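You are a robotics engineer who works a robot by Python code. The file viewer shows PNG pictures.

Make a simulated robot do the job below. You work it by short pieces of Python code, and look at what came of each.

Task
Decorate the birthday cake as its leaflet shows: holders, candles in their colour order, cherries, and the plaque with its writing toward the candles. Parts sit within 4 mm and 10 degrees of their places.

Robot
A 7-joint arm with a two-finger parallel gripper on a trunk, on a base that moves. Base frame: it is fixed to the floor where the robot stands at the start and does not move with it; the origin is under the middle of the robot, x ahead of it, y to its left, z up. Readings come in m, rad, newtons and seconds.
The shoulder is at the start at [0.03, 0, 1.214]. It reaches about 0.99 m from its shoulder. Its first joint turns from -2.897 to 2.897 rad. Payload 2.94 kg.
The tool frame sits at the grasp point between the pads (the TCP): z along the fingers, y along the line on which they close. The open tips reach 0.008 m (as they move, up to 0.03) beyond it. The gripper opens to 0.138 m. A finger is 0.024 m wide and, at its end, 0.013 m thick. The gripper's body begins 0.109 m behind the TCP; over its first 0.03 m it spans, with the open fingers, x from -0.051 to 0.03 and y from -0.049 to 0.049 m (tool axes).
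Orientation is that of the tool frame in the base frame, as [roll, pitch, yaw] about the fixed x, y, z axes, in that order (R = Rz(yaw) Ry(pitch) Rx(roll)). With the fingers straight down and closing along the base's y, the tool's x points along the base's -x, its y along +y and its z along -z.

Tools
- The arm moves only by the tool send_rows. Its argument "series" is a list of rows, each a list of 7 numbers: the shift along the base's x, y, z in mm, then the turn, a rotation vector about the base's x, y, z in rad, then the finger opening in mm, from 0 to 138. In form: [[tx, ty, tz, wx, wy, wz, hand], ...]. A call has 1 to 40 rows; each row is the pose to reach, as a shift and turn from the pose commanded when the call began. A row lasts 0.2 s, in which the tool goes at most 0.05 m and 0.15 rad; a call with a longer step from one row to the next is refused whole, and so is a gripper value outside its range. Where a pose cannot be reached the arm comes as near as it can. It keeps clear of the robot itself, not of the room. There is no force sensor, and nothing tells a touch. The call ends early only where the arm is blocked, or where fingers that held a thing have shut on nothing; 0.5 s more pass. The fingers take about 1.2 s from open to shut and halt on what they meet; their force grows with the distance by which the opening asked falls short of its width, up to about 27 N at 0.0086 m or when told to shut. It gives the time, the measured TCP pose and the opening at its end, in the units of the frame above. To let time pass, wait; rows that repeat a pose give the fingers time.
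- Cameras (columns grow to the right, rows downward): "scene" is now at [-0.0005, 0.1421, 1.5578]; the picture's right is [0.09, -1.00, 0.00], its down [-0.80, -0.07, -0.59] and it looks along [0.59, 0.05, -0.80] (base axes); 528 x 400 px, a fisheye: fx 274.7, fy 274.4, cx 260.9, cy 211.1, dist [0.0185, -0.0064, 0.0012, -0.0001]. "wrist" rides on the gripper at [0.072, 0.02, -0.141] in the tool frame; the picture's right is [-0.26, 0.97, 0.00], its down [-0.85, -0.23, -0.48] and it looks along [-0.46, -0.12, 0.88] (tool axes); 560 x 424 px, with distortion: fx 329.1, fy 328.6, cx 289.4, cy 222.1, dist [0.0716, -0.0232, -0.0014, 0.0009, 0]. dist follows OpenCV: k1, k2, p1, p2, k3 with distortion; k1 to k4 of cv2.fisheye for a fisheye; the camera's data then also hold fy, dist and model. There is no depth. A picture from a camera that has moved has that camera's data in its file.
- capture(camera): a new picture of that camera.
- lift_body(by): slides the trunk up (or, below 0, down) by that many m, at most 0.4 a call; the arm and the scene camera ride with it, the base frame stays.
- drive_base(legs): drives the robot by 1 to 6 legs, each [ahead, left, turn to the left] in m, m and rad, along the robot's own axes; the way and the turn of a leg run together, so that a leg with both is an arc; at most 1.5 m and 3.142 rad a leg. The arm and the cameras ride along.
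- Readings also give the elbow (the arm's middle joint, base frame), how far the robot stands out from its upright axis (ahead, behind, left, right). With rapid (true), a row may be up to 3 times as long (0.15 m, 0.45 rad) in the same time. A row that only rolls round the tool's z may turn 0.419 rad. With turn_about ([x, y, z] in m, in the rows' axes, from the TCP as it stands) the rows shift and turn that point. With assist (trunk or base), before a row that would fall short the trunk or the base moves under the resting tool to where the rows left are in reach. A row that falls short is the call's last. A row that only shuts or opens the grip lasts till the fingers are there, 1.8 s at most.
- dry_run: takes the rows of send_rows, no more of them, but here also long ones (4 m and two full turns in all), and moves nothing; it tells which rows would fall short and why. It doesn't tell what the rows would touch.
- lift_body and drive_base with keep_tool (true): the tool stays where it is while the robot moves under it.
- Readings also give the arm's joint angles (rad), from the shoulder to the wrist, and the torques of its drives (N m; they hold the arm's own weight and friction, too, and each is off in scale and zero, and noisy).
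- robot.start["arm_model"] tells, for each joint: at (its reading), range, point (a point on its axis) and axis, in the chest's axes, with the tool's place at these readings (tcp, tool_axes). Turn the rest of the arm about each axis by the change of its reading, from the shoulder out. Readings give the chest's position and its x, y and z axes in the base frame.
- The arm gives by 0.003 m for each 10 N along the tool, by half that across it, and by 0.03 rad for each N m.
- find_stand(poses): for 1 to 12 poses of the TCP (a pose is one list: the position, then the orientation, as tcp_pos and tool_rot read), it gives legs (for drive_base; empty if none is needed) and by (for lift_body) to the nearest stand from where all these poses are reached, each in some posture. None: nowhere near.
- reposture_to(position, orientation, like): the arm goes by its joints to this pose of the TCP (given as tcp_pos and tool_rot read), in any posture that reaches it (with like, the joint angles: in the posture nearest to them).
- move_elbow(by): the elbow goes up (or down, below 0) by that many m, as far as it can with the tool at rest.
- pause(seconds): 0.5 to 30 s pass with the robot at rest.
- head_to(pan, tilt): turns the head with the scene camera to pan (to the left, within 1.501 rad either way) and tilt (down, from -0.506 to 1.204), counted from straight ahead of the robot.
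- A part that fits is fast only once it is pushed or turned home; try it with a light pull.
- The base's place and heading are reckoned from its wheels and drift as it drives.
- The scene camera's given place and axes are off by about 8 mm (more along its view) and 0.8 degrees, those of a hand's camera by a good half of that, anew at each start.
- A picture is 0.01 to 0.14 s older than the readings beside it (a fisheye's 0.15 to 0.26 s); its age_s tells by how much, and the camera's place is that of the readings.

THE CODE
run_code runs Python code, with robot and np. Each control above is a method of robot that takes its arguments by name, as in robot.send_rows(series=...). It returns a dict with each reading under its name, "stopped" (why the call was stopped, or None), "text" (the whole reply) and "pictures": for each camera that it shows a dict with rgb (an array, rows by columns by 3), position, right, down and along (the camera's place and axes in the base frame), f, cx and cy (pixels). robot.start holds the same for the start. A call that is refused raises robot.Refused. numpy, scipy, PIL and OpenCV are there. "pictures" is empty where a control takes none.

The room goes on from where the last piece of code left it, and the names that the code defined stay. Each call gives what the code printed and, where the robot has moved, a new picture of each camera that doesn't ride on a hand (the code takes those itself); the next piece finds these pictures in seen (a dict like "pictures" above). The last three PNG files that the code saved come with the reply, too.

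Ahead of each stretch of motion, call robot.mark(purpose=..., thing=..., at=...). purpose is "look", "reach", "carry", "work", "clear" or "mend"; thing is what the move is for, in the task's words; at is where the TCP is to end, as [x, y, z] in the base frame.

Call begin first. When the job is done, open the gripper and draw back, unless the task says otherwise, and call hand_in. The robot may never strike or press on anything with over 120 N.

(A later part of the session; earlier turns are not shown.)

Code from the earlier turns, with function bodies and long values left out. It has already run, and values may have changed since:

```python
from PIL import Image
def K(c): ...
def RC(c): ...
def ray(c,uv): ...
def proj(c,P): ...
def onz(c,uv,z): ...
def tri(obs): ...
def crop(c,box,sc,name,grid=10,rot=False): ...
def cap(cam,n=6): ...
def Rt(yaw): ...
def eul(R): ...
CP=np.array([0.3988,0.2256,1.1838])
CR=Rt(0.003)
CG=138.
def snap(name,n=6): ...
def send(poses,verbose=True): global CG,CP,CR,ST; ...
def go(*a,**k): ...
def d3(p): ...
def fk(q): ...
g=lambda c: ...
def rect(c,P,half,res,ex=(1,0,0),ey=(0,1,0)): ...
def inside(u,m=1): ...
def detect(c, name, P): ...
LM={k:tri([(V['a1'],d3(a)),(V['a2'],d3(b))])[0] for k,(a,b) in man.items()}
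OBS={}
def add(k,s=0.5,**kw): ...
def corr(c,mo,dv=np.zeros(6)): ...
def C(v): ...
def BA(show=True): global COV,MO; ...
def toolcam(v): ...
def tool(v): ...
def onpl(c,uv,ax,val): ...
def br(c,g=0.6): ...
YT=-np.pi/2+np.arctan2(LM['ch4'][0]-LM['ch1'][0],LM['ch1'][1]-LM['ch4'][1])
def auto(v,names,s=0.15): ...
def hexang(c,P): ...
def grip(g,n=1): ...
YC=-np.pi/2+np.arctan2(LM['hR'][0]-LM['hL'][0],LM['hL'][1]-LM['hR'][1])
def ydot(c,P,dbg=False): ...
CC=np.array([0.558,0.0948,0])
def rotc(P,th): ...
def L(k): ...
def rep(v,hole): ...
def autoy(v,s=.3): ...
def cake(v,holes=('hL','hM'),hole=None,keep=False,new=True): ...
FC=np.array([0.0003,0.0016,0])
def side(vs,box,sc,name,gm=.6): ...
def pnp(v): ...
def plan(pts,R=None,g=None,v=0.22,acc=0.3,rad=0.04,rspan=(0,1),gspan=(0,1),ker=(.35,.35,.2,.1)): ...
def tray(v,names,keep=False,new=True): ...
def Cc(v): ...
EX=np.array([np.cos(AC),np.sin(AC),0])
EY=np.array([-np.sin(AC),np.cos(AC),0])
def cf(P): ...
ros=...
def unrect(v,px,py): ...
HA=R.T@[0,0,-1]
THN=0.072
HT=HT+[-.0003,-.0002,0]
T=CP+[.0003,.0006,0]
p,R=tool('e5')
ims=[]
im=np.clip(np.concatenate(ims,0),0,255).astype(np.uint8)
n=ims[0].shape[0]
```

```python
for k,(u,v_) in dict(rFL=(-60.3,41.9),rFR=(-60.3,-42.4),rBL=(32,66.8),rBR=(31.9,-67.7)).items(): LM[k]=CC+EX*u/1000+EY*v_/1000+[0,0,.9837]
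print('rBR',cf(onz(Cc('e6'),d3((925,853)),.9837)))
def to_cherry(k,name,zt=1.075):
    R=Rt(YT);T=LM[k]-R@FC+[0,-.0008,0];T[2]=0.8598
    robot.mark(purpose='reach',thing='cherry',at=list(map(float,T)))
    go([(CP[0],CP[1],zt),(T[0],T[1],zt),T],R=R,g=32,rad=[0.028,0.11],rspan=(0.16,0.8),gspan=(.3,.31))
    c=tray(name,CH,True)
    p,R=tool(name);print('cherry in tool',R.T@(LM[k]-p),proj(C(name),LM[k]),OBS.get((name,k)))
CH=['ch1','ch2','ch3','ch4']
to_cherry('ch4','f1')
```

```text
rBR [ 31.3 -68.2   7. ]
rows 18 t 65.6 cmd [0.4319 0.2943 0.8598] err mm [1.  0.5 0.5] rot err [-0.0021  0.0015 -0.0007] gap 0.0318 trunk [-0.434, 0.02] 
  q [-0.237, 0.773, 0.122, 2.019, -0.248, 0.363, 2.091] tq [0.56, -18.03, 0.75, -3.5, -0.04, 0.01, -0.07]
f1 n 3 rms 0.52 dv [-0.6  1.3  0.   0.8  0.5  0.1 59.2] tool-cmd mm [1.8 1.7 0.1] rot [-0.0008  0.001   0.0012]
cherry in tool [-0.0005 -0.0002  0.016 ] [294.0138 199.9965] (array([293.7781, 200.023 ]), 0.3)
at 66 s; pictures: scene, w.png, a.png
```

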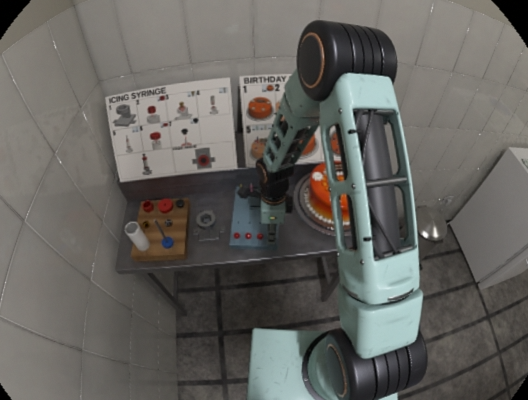

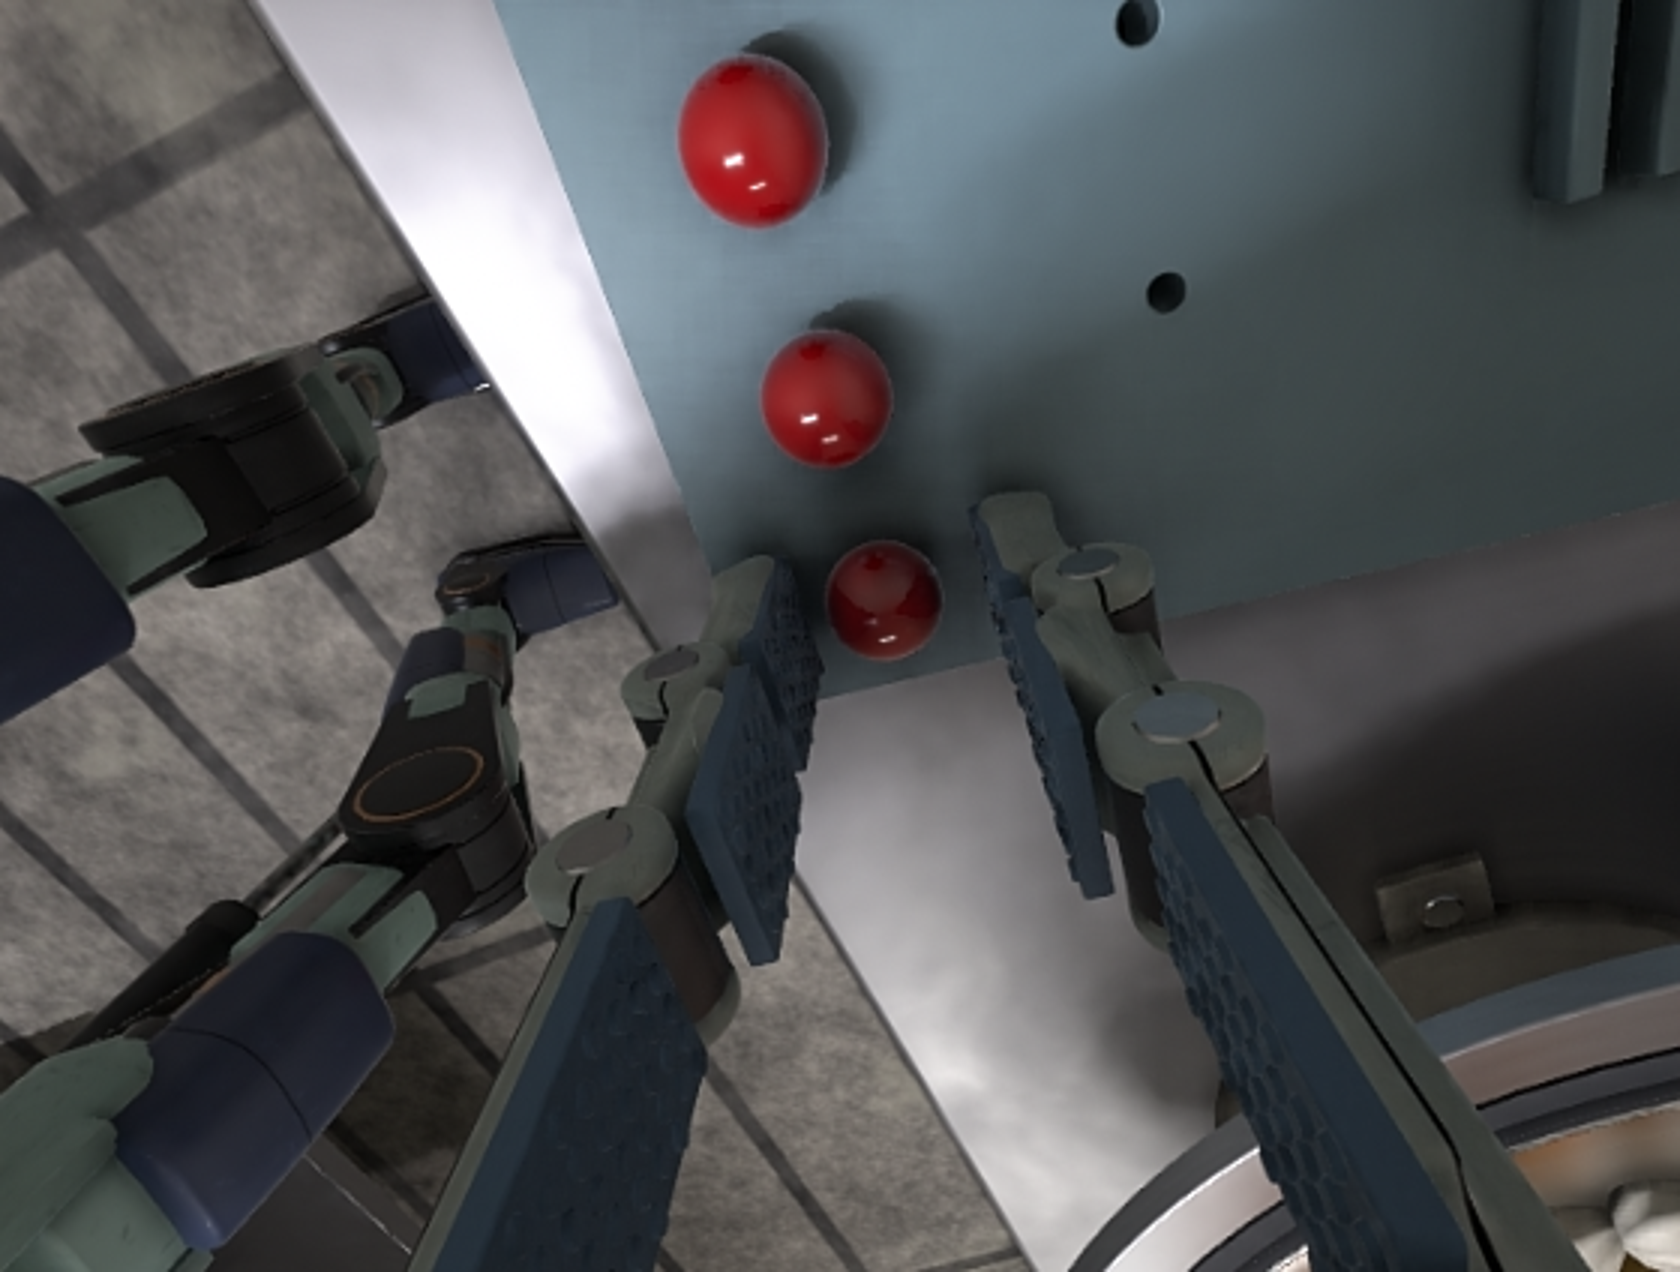

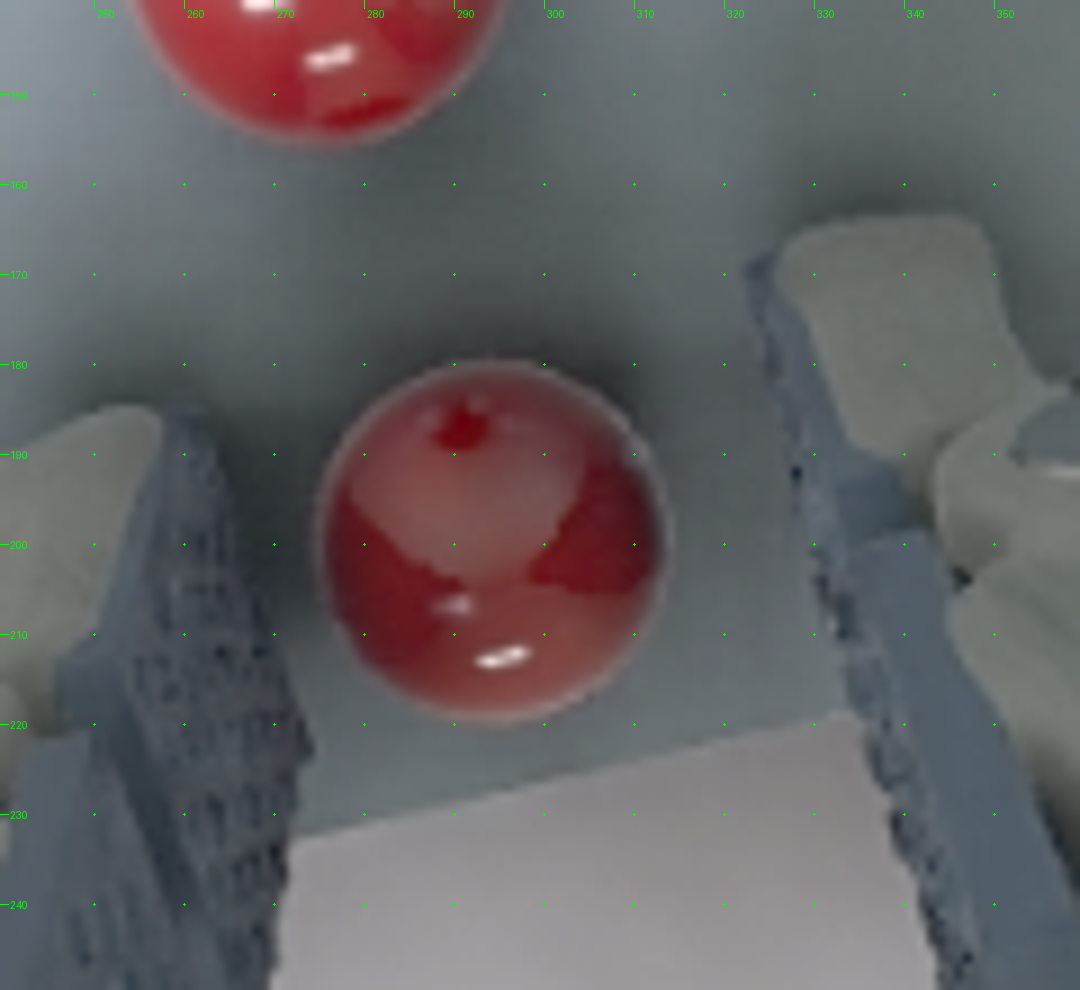

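```python
T=CP+[-.0009,0,-.0008]
send([(T,CR,27),(T,CR,22),(T,CR,14.5),(T,CR,14.5)])
c=tray('f2',['ch2','ch3'])
```

```text
rows 4 t 67.0 cmd [0.431  0.2943 0.859 ] err mm [1.8 0.1 0.5] rot err [-0.0021  0.0025  0.0013] gap 0.0208 trunk [-0.434, 0.02] 
  q [-0.239, 0.775, 0.12, 2.021, -0.248, 0.361, 2.091] tq [1.22, -17.59, 0.68, -4.11, -0.16, -0.19, 0.06]
f2 n 2 rms 0.42 dv [ 0.2  1.1  0.1  0.7 -0.1 -0.2 59.2] tool-cmd mm [ 1.2  1.2 -0.3] rot [-0.0021  0.0022  0.001 ]
at 67 s; pictures: scene, a.png
```

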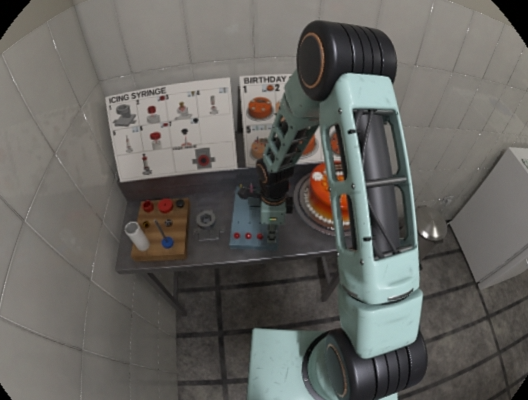

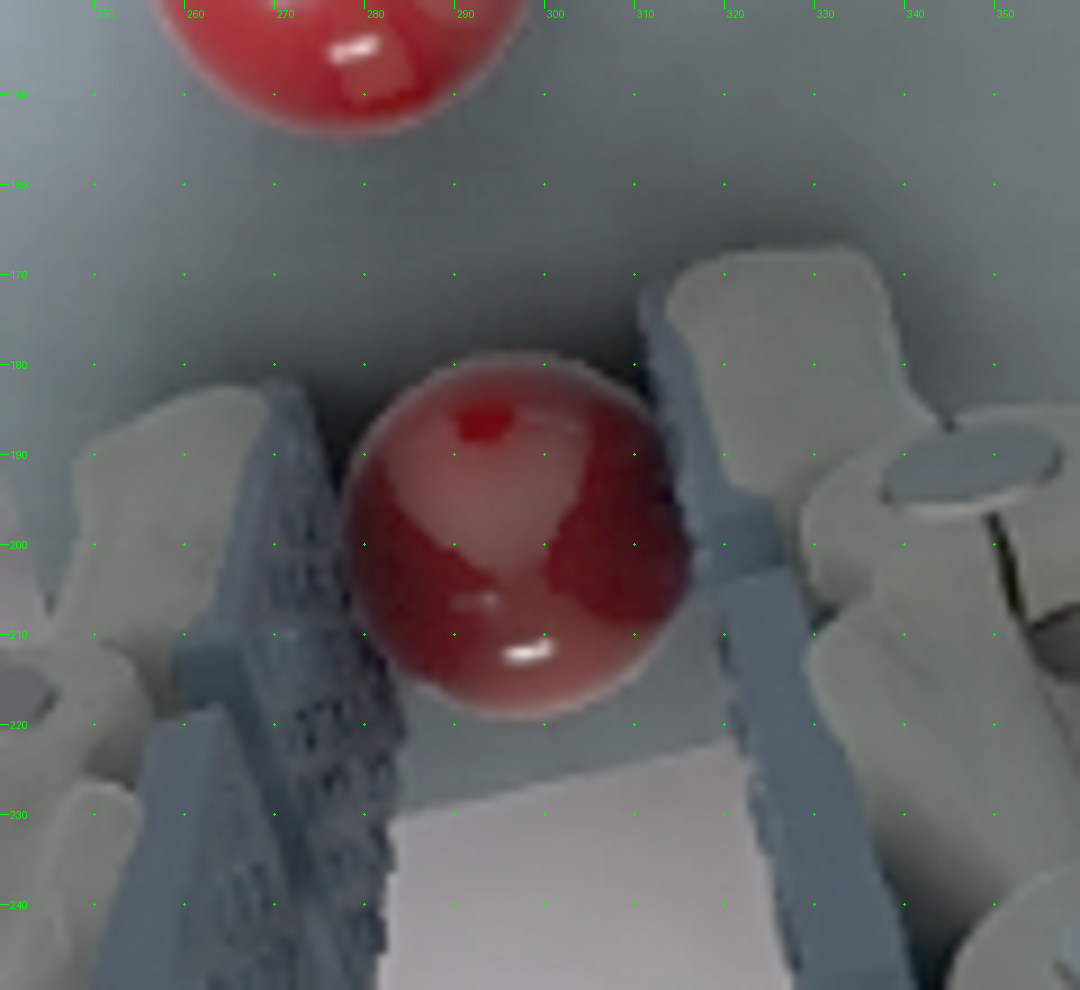

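```python
def carry_cherry(gv,uv,k,name,h=0.024):
    global HT,HA
    p,R=tool(gv);HT=R.T@(onz(C(gv),uv,0.844)-p);HA=np.array([0,0,1.]);print('HT',HT)
    R=Rt(YC+THN);T=L(k)-R@HT+[-.0003,0.0002,h-.007]
    robot.mark(purpose='carry',thing='cherry',at=[float(T[0]),float(T[1]),1.008])
    go([(CP[0],CP[1],1.08),(T[0],T[1],1.08),T],R=R,rad=[0.11,0.03],rspan=(0.15,0.8))
    c=cake(name,(),None,True);chk(name,k)
def chk(name,k):
    p,R=tool(name);print('cherry',cf(rotc(p+R@HT,-THN)),'target',cf(LM[k]),'px',proj(C(name),L(k)))
carry_cherry('f2',(297,199),'rBR','f3')
```

```text
HT [0.0003 0.0016 0.0147]
rows 20 t 71.1 cmd [0.6041 0.0368 1.0154] err mm [1.2 0.1 0. ] rot err [0.0028 0.0013 0.0042] gap 0.0208 trunk [-0.434, 0.02] 
  q [0.312, 0.773, 0.178, 1.384, -0.147, 1.0, 1.215] tq [0.08, -21.56, 0.84, -6.6, -0.16, -0.06, 0.08]
f3 n 9 rms 0.59 dv [-0.9  1.1  2.1  0.6  1.1 -0.2 58. ] tool-cmd mm [ 0.5  1.3 -0.7] rot [0.0026 0.0052 0.005 ]
cherry [ 32.5 -66.2  23.3] target [ 31.9 -67.7   7. ] px [296.2264 189.5903]
at 71 s; pictures: scene, w.png, a.png
```

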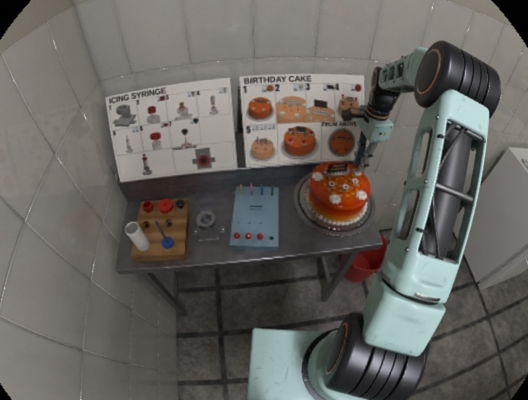

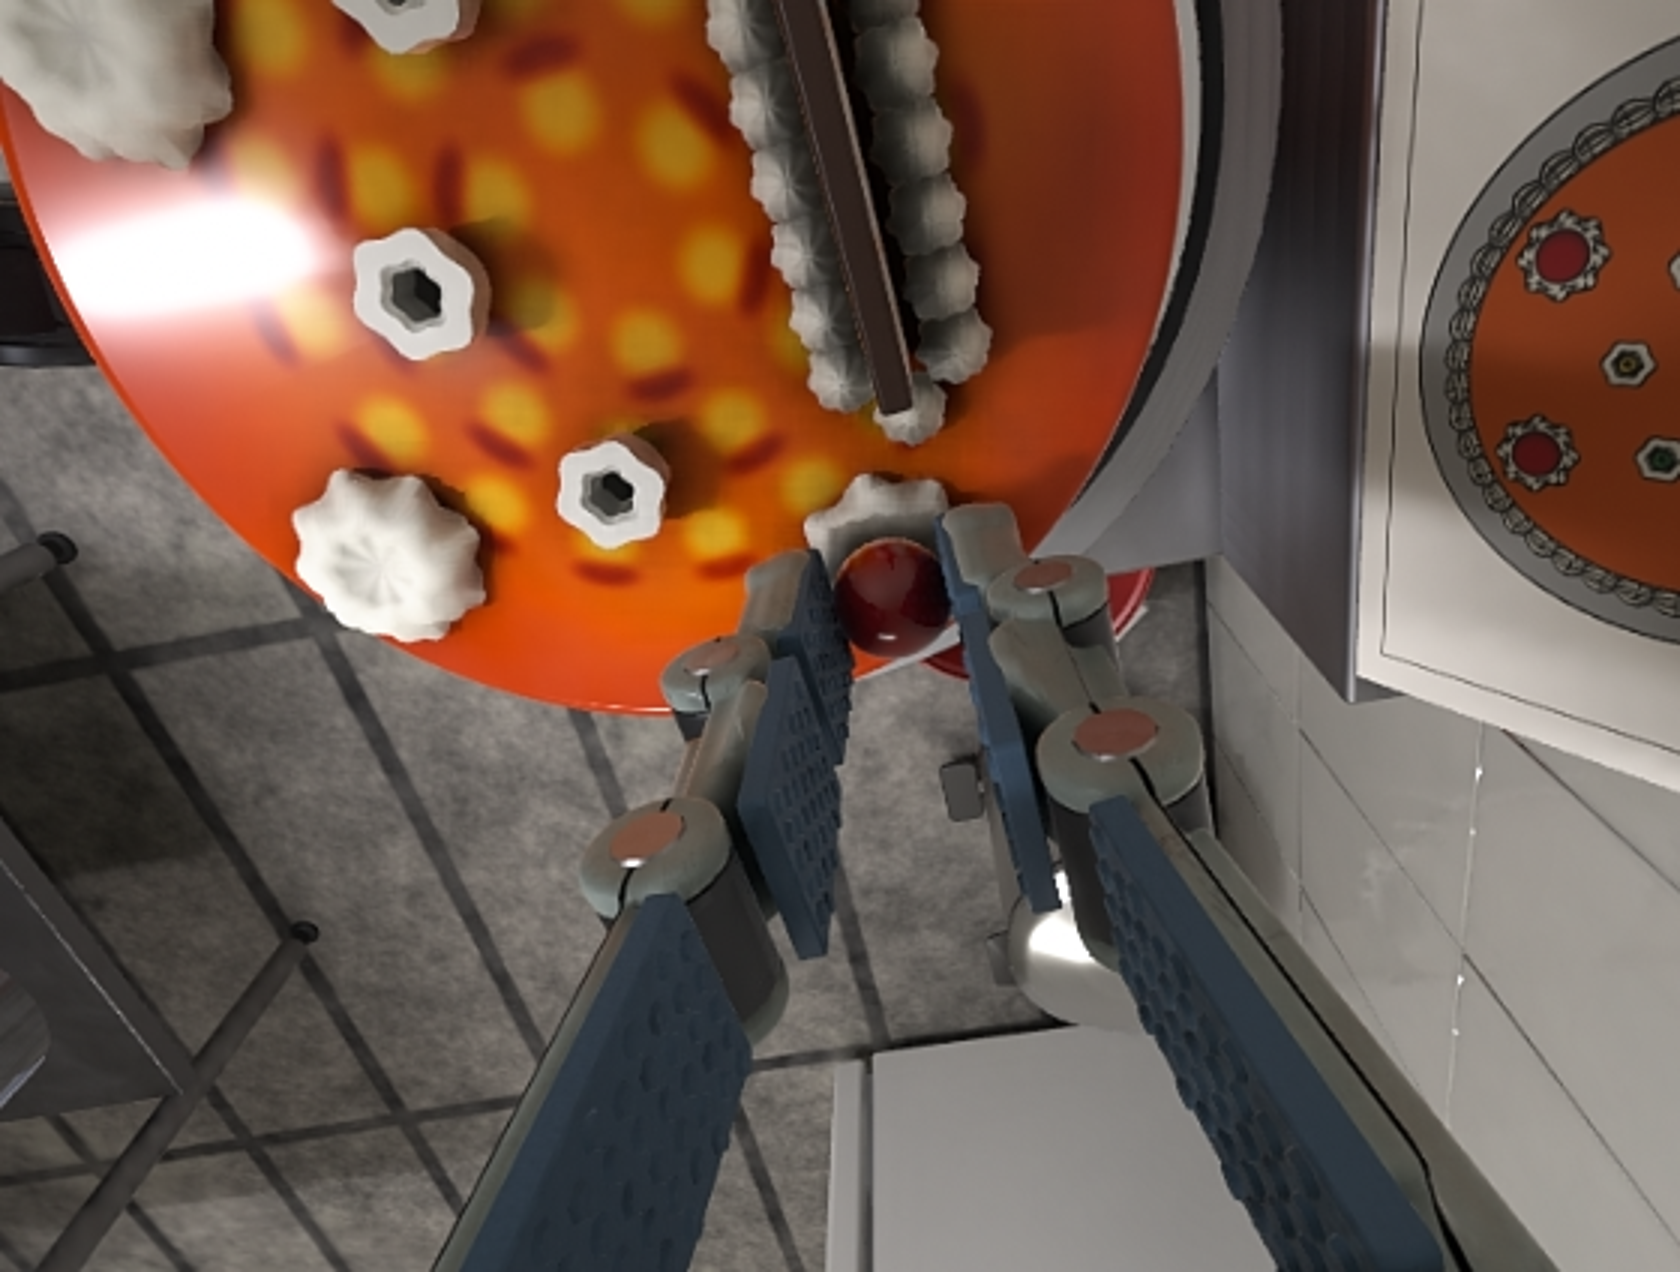

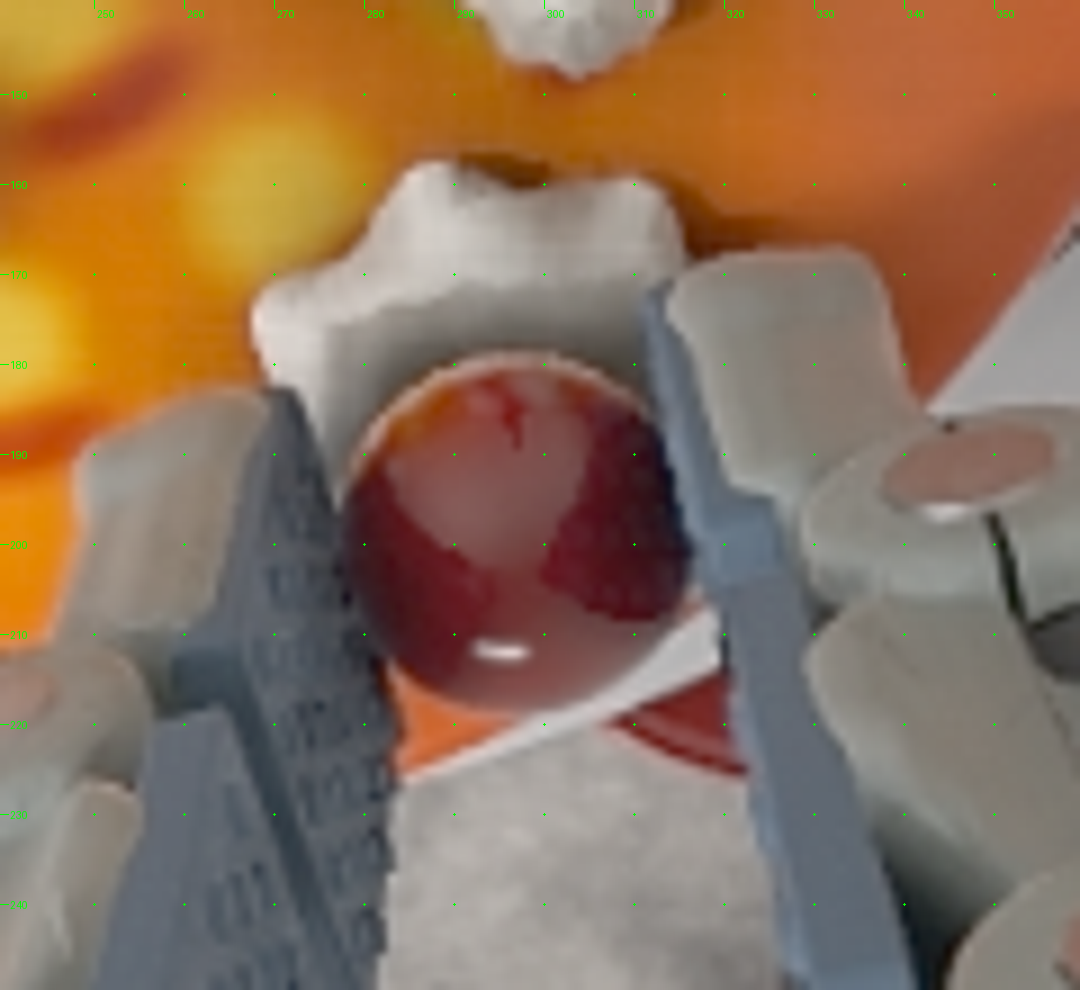

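```python
go([CP+[0,-.0008,-.0085]],acc=0.06,v=0.025,ker=(1,))
c=cake('f4',(),None);chk('f4','rBR')
```

```text
rows 4 t 72.1 cmd [0.6041 0.036  1.0069] err mm [-0.2  0.4  3.2] rot err [0.0028 0.0013 0.0042] gap 0.0208 trunk [-0.434, 0.02] 
  q [0.312, 0.785, 0.176, 1.381, -0.145, 0.993, 1.211] tq [0.12, -19.23, 0.37, -5.83, -0.21, -0.25, 0.11]
f4 n 9 rms 0.59 dv [-0.7  0.8  0.8  0.5  0.8 -0.2 67.9] tool-cmd mm [0.9 1.4 3.2] rot [0.0035 0.0028 0.0048]
cherry [ 32.1 -67.3  18.7] target [ 31.9 -67.7   7. ] px [296.4978 190.8744]
at 72 s; pictures: scene, a.png
```

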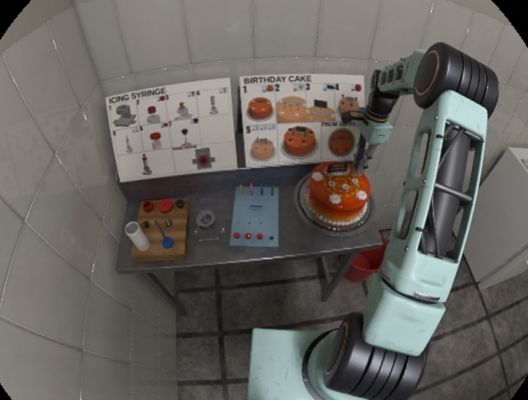

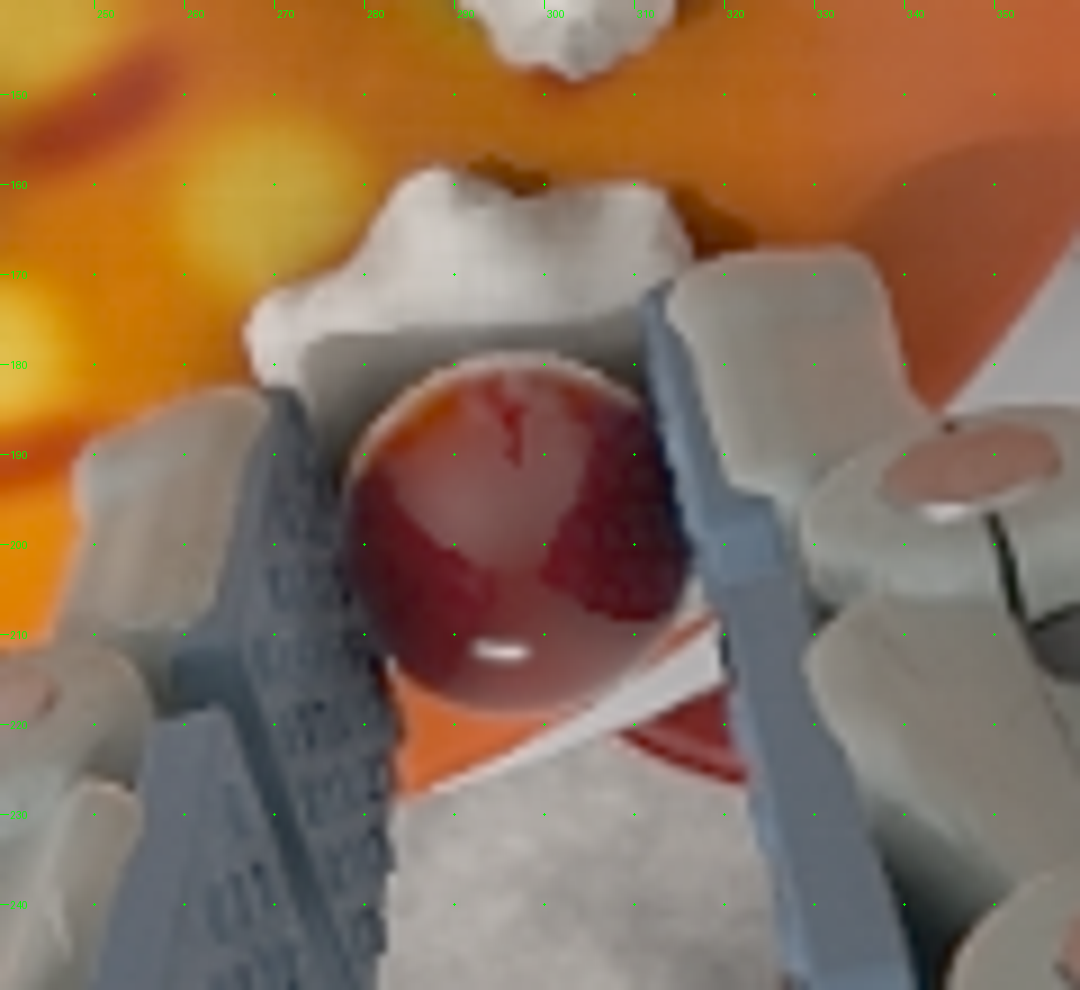

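```python
robot.mark(purpose='clear',thing='cherry',at=[float(CP[0]),float(CP[1]),1.07])
T=CP+[0.0003,0.0003,.003]
send([(T,CR,CG),(T,CR,30),(T,CR,30),(T,CR,30)])
c=cake('f5',(),None);chk('f5','rBR')
```

```text
rows 4 t 73.1 cmd [0.6044 0.0363 1.0099] err mm [2.  1.1 0.1] rot err [0.0028 0.0013 0.0042] gap 0.0298 trunk [-0.434, 0.02] 
  q [0.311, 0.785, 0.176, 1.379, -0.145, 0.993, 1.213] tq [0.43, -21.64, 1.01, -6.9, -0.05, -0.02, 0.01]
f5 n 9 rms 0.56 dv [ 0.6  0.5  0.   0.4 -0.6 -0.1 68.8] tool-cmd mm [1.7 1.3 0.3] rot [0.0018 0.0034 0.0038]
cherry [ 33.1 -67.5  18.8] target [ 31.9 -67.7   7. ] px [294.6708 191.0642]
at 73 s; pictures: scene, a.png
```

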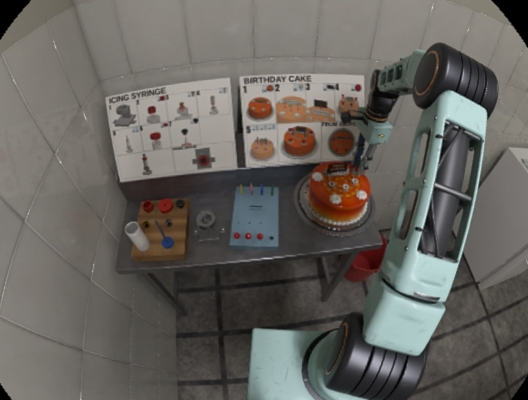

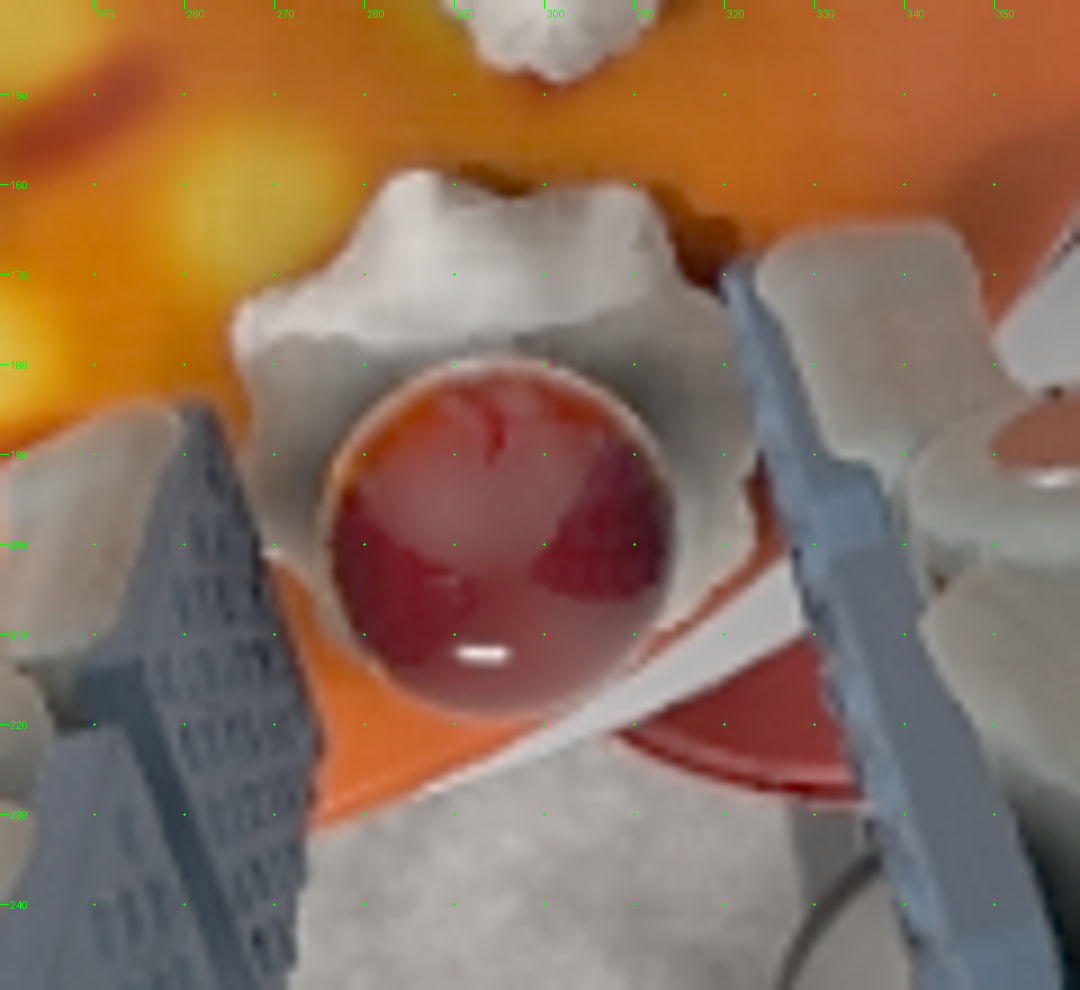

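```python
def to_cherry(k,name,zt=1.075):
    R=Rt(YT);T=LM[k]-R@FC+[-.0007,-.0012,0];T[2]=0.8593
    robot.mark(purpose='reach',thing='cherry',at=list(map(float,T)))
    go([(CP[0],CP[1],zt),(T[0],T[1],zt),T],R=R,g=32,rad=[0.028,0.11],rspan=(0.16,0.8),gspan=(.3,.31))
    c=tray(name,CH)
    p,R=tool(name);print('cherry in tool',R.T@(LM[k]-p),proj(C(name),LM[k]),OBS.get((name,k)))
    return R.T@(LM[k]-p)
def grip_cherry(k,e,name):
    d=CR@np.array([0,(e[1]-.0016)*.55,0]) if abs(e[1]-.0016)>.0008 else np.zeros(3)
    if np.any(d):
        T=CP+d;send([(T,CR,27),(T,CR,22),(T,CR,14.5),(T,CR,14.5)])
    else: grip(14.5)
    CH.remove(k);tray(name,CH)
CH.remove('ch4')
e=to_cherry('ch3','g1',1.08)
if abs(e[1]-.0016)<.003 and abs(e[0])<.003 and .0135<e[2]<.0165: grip_cherry('ch3',e,'g2')
```

```text
rows 20 t 77.3 cmd [0.4297 0.3295 0.8593] err mm [-0.2 -2.5  0.5] rot err [-0.001   0.0005  0.0053] gap 0.0329 trunk [-0.434, 0.02] 
  q [-0.298, 0.787, 0.138, 1.99, -0.269, 0.384, 2.176] tq [-0.14, -18.26, 0.58, -3.52, -0.09, -0.13, 0.05]
g1 n 3 rms 1.24 dv [ 0.3  0.4  0.9 -0.1 -0.3 -0.3 68.8] tool-cmd mm [ 0.3 -1.2  0.2] rot [-0.0016 -0.0009  0.0058]
cherry in tool [0.0027 0.0021 0.0156] [296.7748 193.8162] (array([296.7166, 192.9938]), 0.3)
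rows 1 t 78.4 cmd [0.4297 0.3295 0.8593] err mm [ 0.1 -2.5  0.7] rot err [ 0.0002 -0.0056  0.0033] gap 0.0205 trunk [-0.434, 0.02] 
  q [-0.3, 0.784, 0.136, 1.993, -0.271, 0.377, 2.178] tq [-0.06, -17.09, 0.96, -2.49, 0.01, 0.64, 0.01]
g2 n 2 rms 0.21 dv [ 0.5  0.5 -0.1  0.4 -0.4 -0.1 68.8] tool-cmd mm [ 0.5 -1.2  0.2] rot [ 0.0002 -0.0062  0.0043]
at 78 s; pictures: scene, a.png
```

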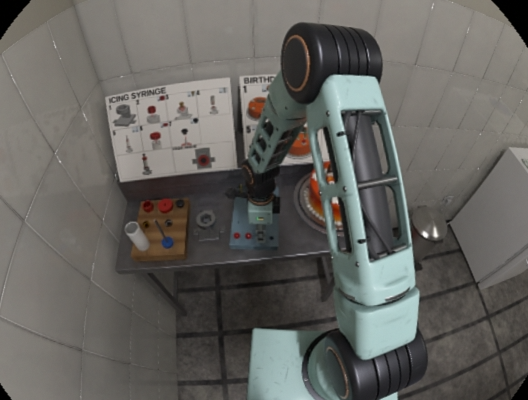

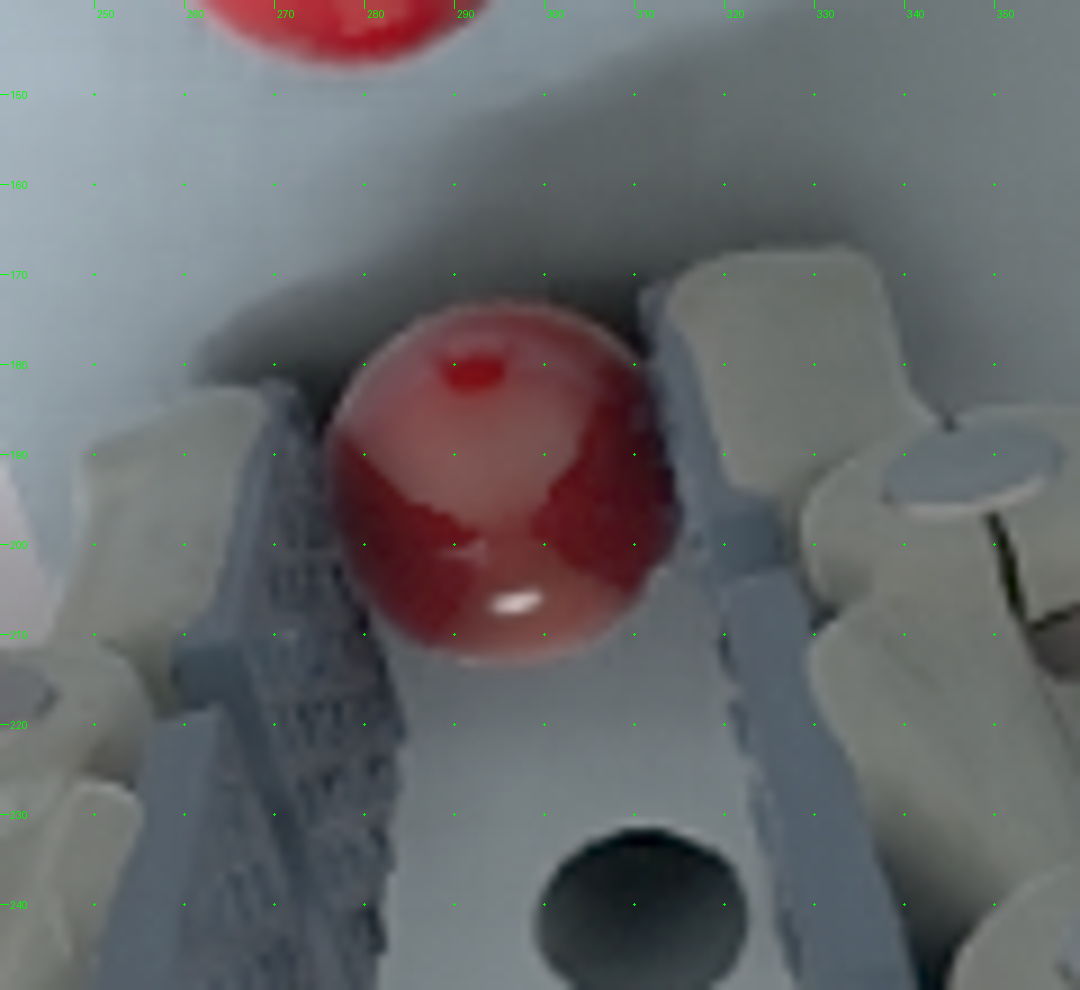

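```python
carry_cherry('g2',(295.5,193),'rFR','g3',h=0.025)
```

```text
HT [0.0034 0.0016 0.0155]
rows 19 t 82.7 cmd [0.5098 0.0347 1.0172] err mm [-0.6  0.3 -0.3] rot err [ 0.0021 -0.0001 -0.0004] gap 0.0205 trunk [-0.434, 0.02] 
  q [0.372, 0.55, 0.168, 1.784, -0.119, 0.82, 1.168] tq [0.6, -18.13, 1.02, -6.19, -0.01, 0.13, 0.03]
g3 n 10 rms 0.3 dv [-0.8  0.1  0.9 -0.   0.4 -0.  71.9] tool-cmd mm [0.3 0.3 0.2] rot [ 0.0002  0.0017 -0.0014]
cherry [-60.3 -41.7  25.2] target [-60.3 -42.4   7. ] px [295.4812 181.264 ]
at 83 s; pictures: scene, w.png, a.png
```

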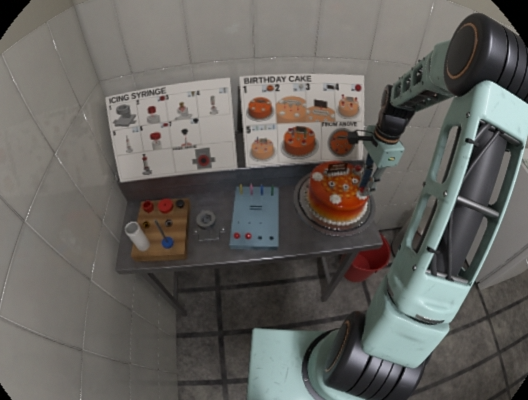

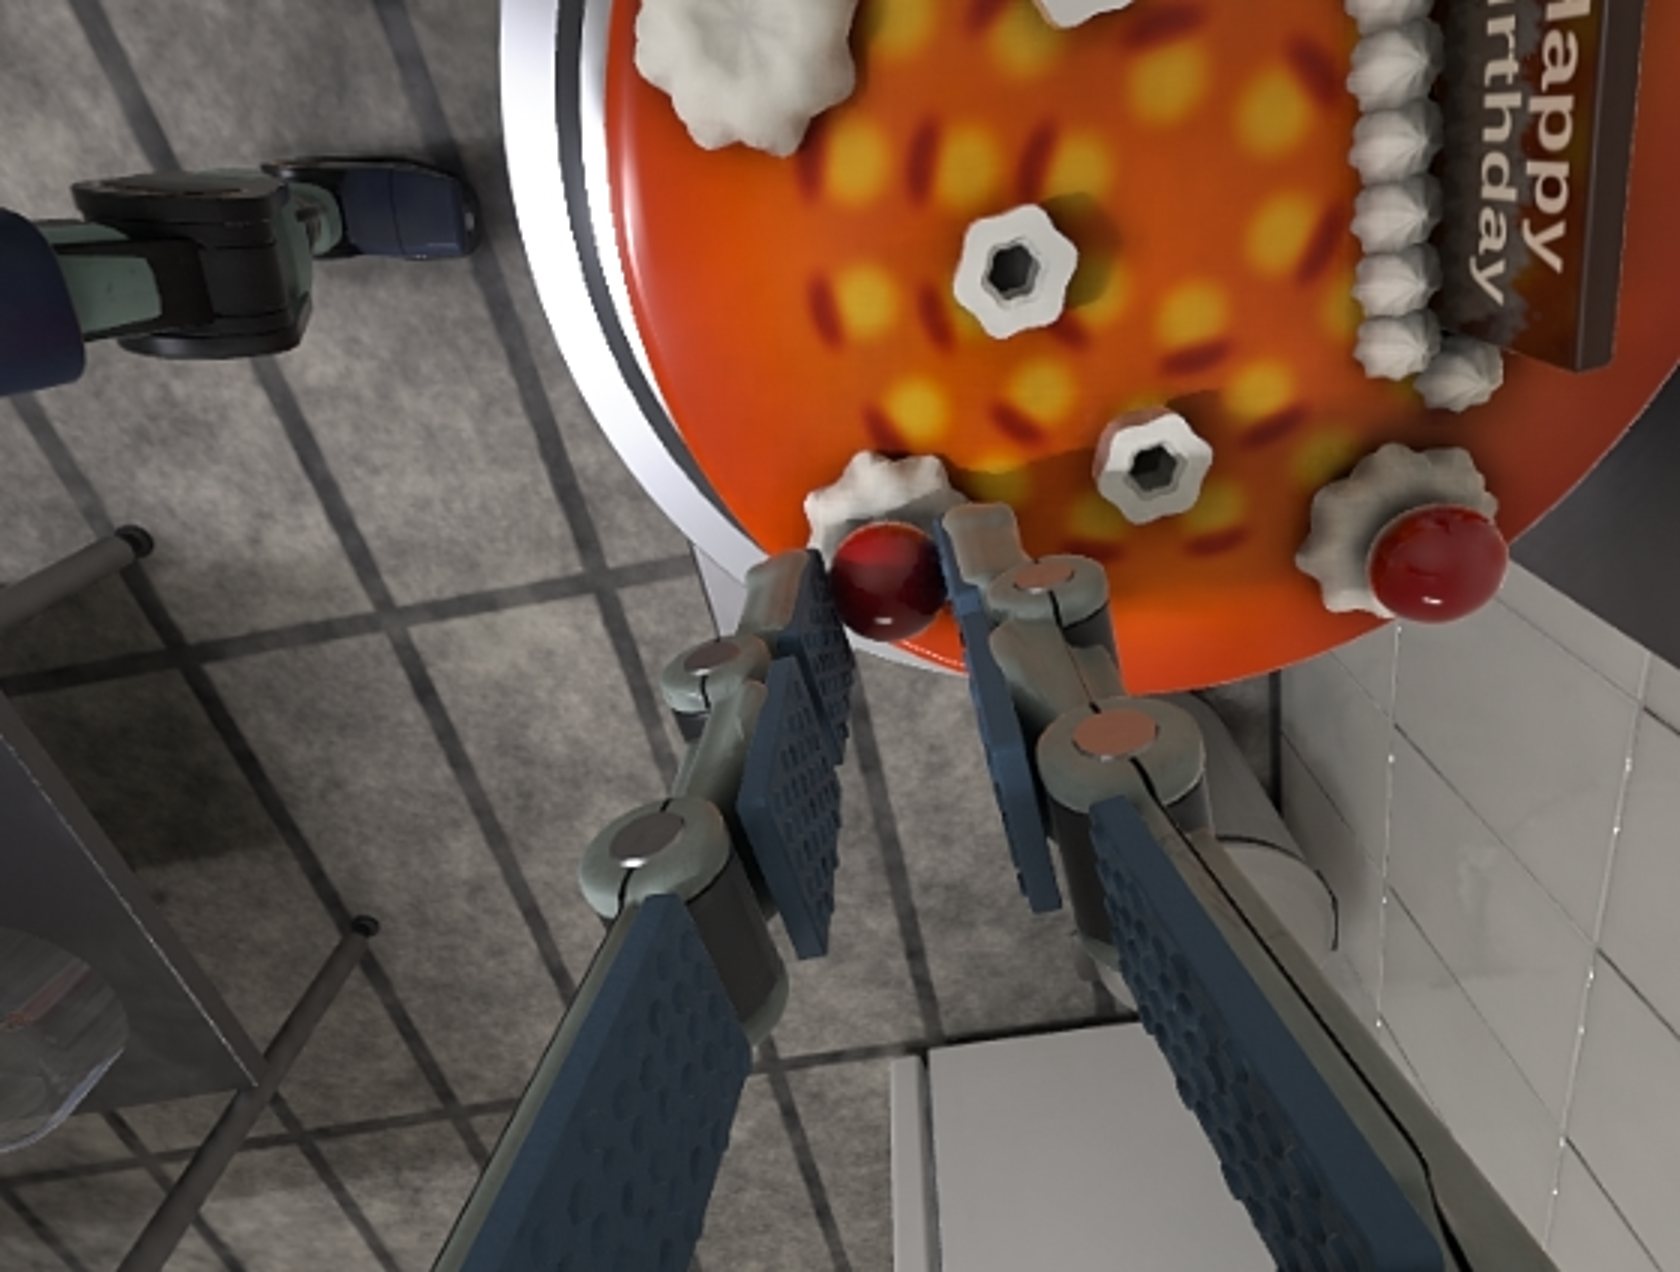

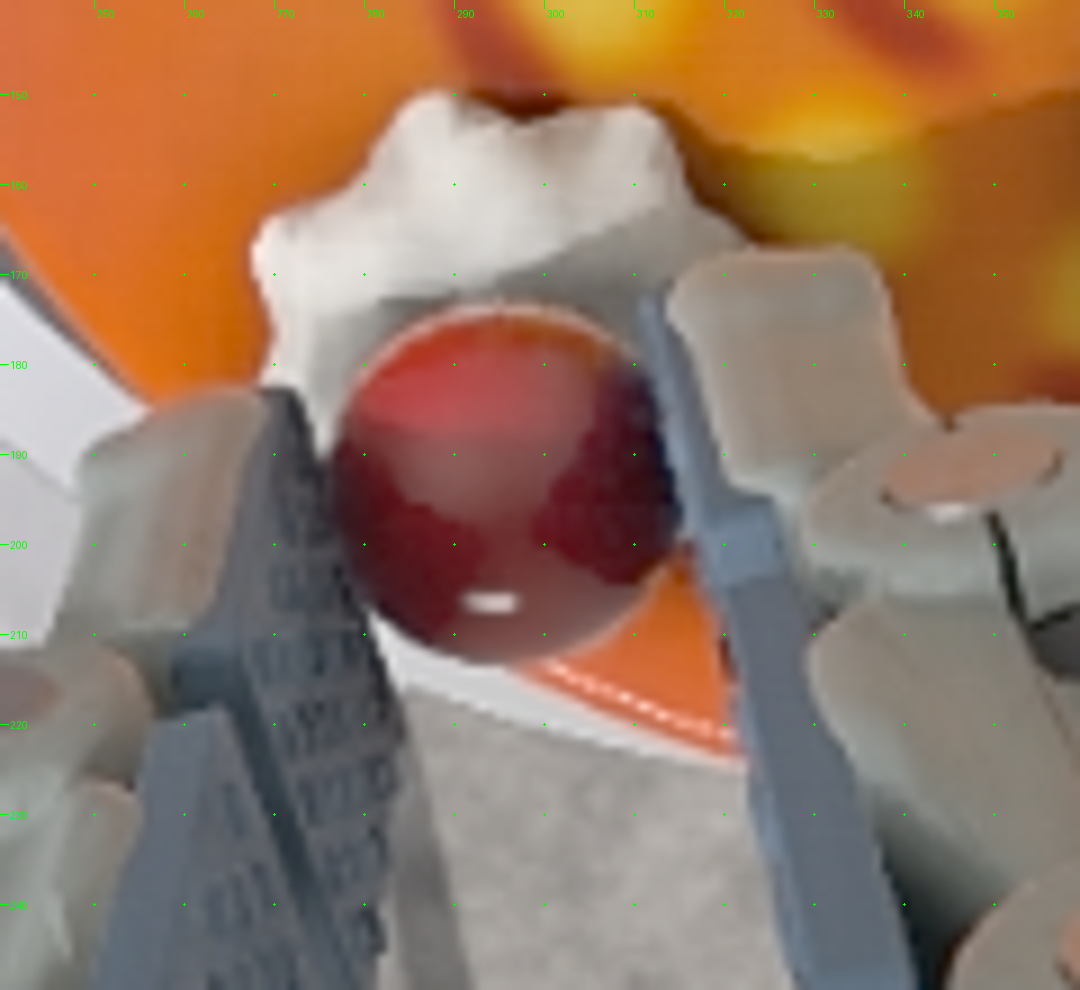

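```python
print('cherry1',cf(tri([(Cc('f5'),(295,199.3)),(Cc('g3'),d3((1438,563)))])[0]))
def set_cherry(v,k,name):
    p,R=tool(v);e=L(k)-(p+R@HT)
    T=CP+[e[0]*.5,e[1]*.5,0];T[2]=.9767+.0187+HT[2]-.0008
    go([T],acc=0.06,v=0.025,ker=(1,))
    c=cake(name+'a',(),None);chk(name+'a',k)
    p,R=tool(name+'a');e=L(k)-(p+R@HT)
    if np.hypot(*e[:2])<.0022 and -e[2]<.013:
        robot.mark(purpose='clear',thing='cherry',at=[float(CP[0]),float(CP[1]),1.07])
        grip(30);c=cake(name+'b',(),None)
        print('expected px',proj(C(name+'b'),L(k)+[0,0,.0117]))
set_cherry('g3','rFR','g4')
```

```text
cherry1 [ 32.  -67.4  18.6]
rows 4 t 83.7 cmd [0.5099 0.0344 1.0101] err mm [ 0.2 -0.3 -0.2] rot err [ 0.0021 -0.0001 -0.0004] gap 0.0205 trunk [-0.434, 0.02] 
  q [0.372, 0.562, 0.166, 1.785, -0.12, 0.805, 1.168] tq [0.3, -15.31, 0.74, -5.49, -0.04, -0.14, 0.07]
g4a n 10 rms 0.28 dv [-0.6  1.1  0.2  0.7  0.4  0.2 71.4] tool-cmd mm [0.2 0.4 0.8] rot [ 0.0027  0.0016 -0.0013]
cherry [-60.3 -41.9  18.7] target [-60.3 -42.4   7. ] px [295.5235 185.2438]
rows 1 t 84.3 cmd [0.5099 0.0344 1.0101] err mm [-0.3  0.2 -1.2] rot err [ 0.0021 -0.0001 -0.0004] gap 0.0296 trunk [-0.434, 0.02] 
  q [0.372, 0.562, 0.166, 1.787, -0.12, 0.803, 1.168] tq [0.24, -17.92, 0.54, -6.18, -0.03, -0.09, 0.06]
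g4b n 10 rms 0.25 dv [-1.1  0.1 -0.3  0.1  0.8 -0.  72.7] tool-cmd mm [ 0.1  0.4 -0.3] rot [ 0.0011  0.0015 -0.0003]
expected px [296.0878 194.6256]
at 84 s; pictures: scene, a.png
```

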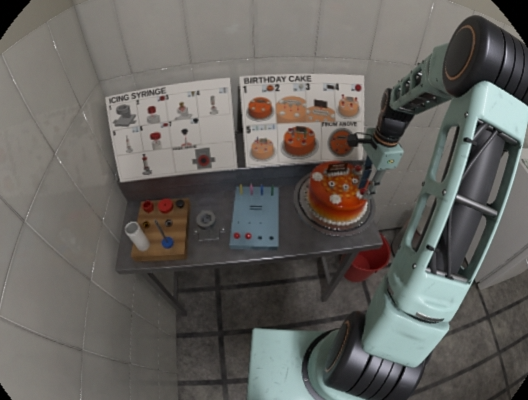

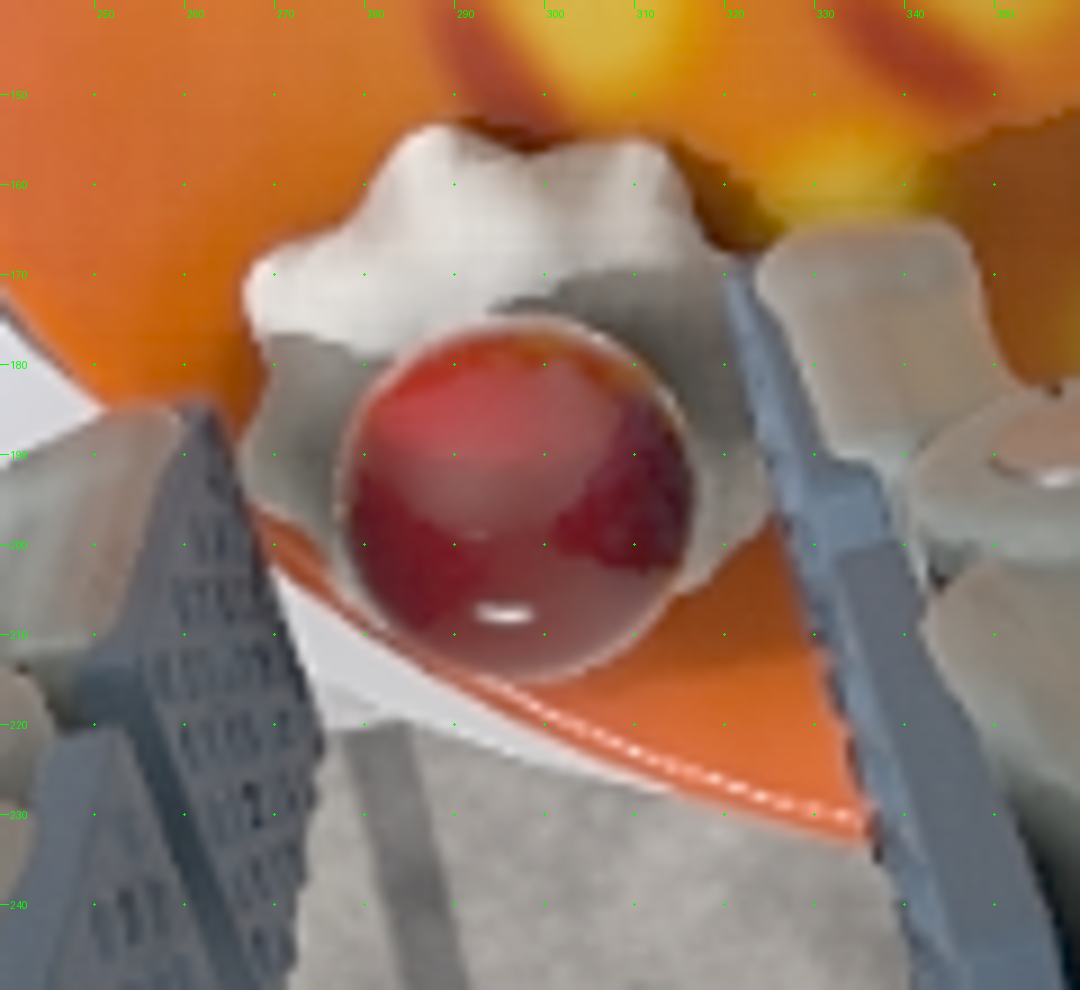

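```python
e=to_cherry('ch2','h1',1.065)
if abs(e[1]-.0016)<.003 and abs(e[0])<.0035 and .0135<e[2]<.0165: grip_cherry('ch2',e,'h2')
```

```text
rows 20 t 88.7 cmd [0.4282 0.3656 0.8593] err mm [2.  1.5 0.4] rot err [ 0.0021 -0.0015  0.0063] gap 0.0328 trunk [-0.434, 0.02] 
  q [-0.361, 0.815, 0.159, 1.927, -0.284, 0.419, 2.26] tq [0.83, -18.29, 1.1, -3.91, -0.05, -0.05, 0.03]
h1 n 2 rms 0.99 dv [ 0.7  0.8  0.2  0.4 -0.5  0.3 72.7] tool-cmd mm [2.2 2.5 0.2] rot [ 0.0018 -0.0005  0.0031]
cherry in tool [-0.001  -0.      0.0155] [294.6694 201.2365] (array([294.3322, 200.9721]), 0.3)
rows 4 t 90.0 cmd [0.4273 0.3655 0.8593] err mm [ 1.1  0.8 -0.4] rot err [ 0.0021 -0.0015  0.0063] gap 0.0213 trunk [-0.434, 0.02] 
  q [-0.363, 0.813, 0.157, 1.934, -0.284, 0.414, 2.262] tq [-0.59, -17.92, 1.45, -3.61, 0.06, -0.08, 0.06]
h2 n 1 rms 0.21 dv [ 0.1  0.6 -0.1  0.5 -0.1 -0.  72.7] tool-cmd mm [ 1.6  1.5 -1.4] rot [ 0.0008 -0.0014  0.0059]
at 90 s; pictures: scene, a.png
```

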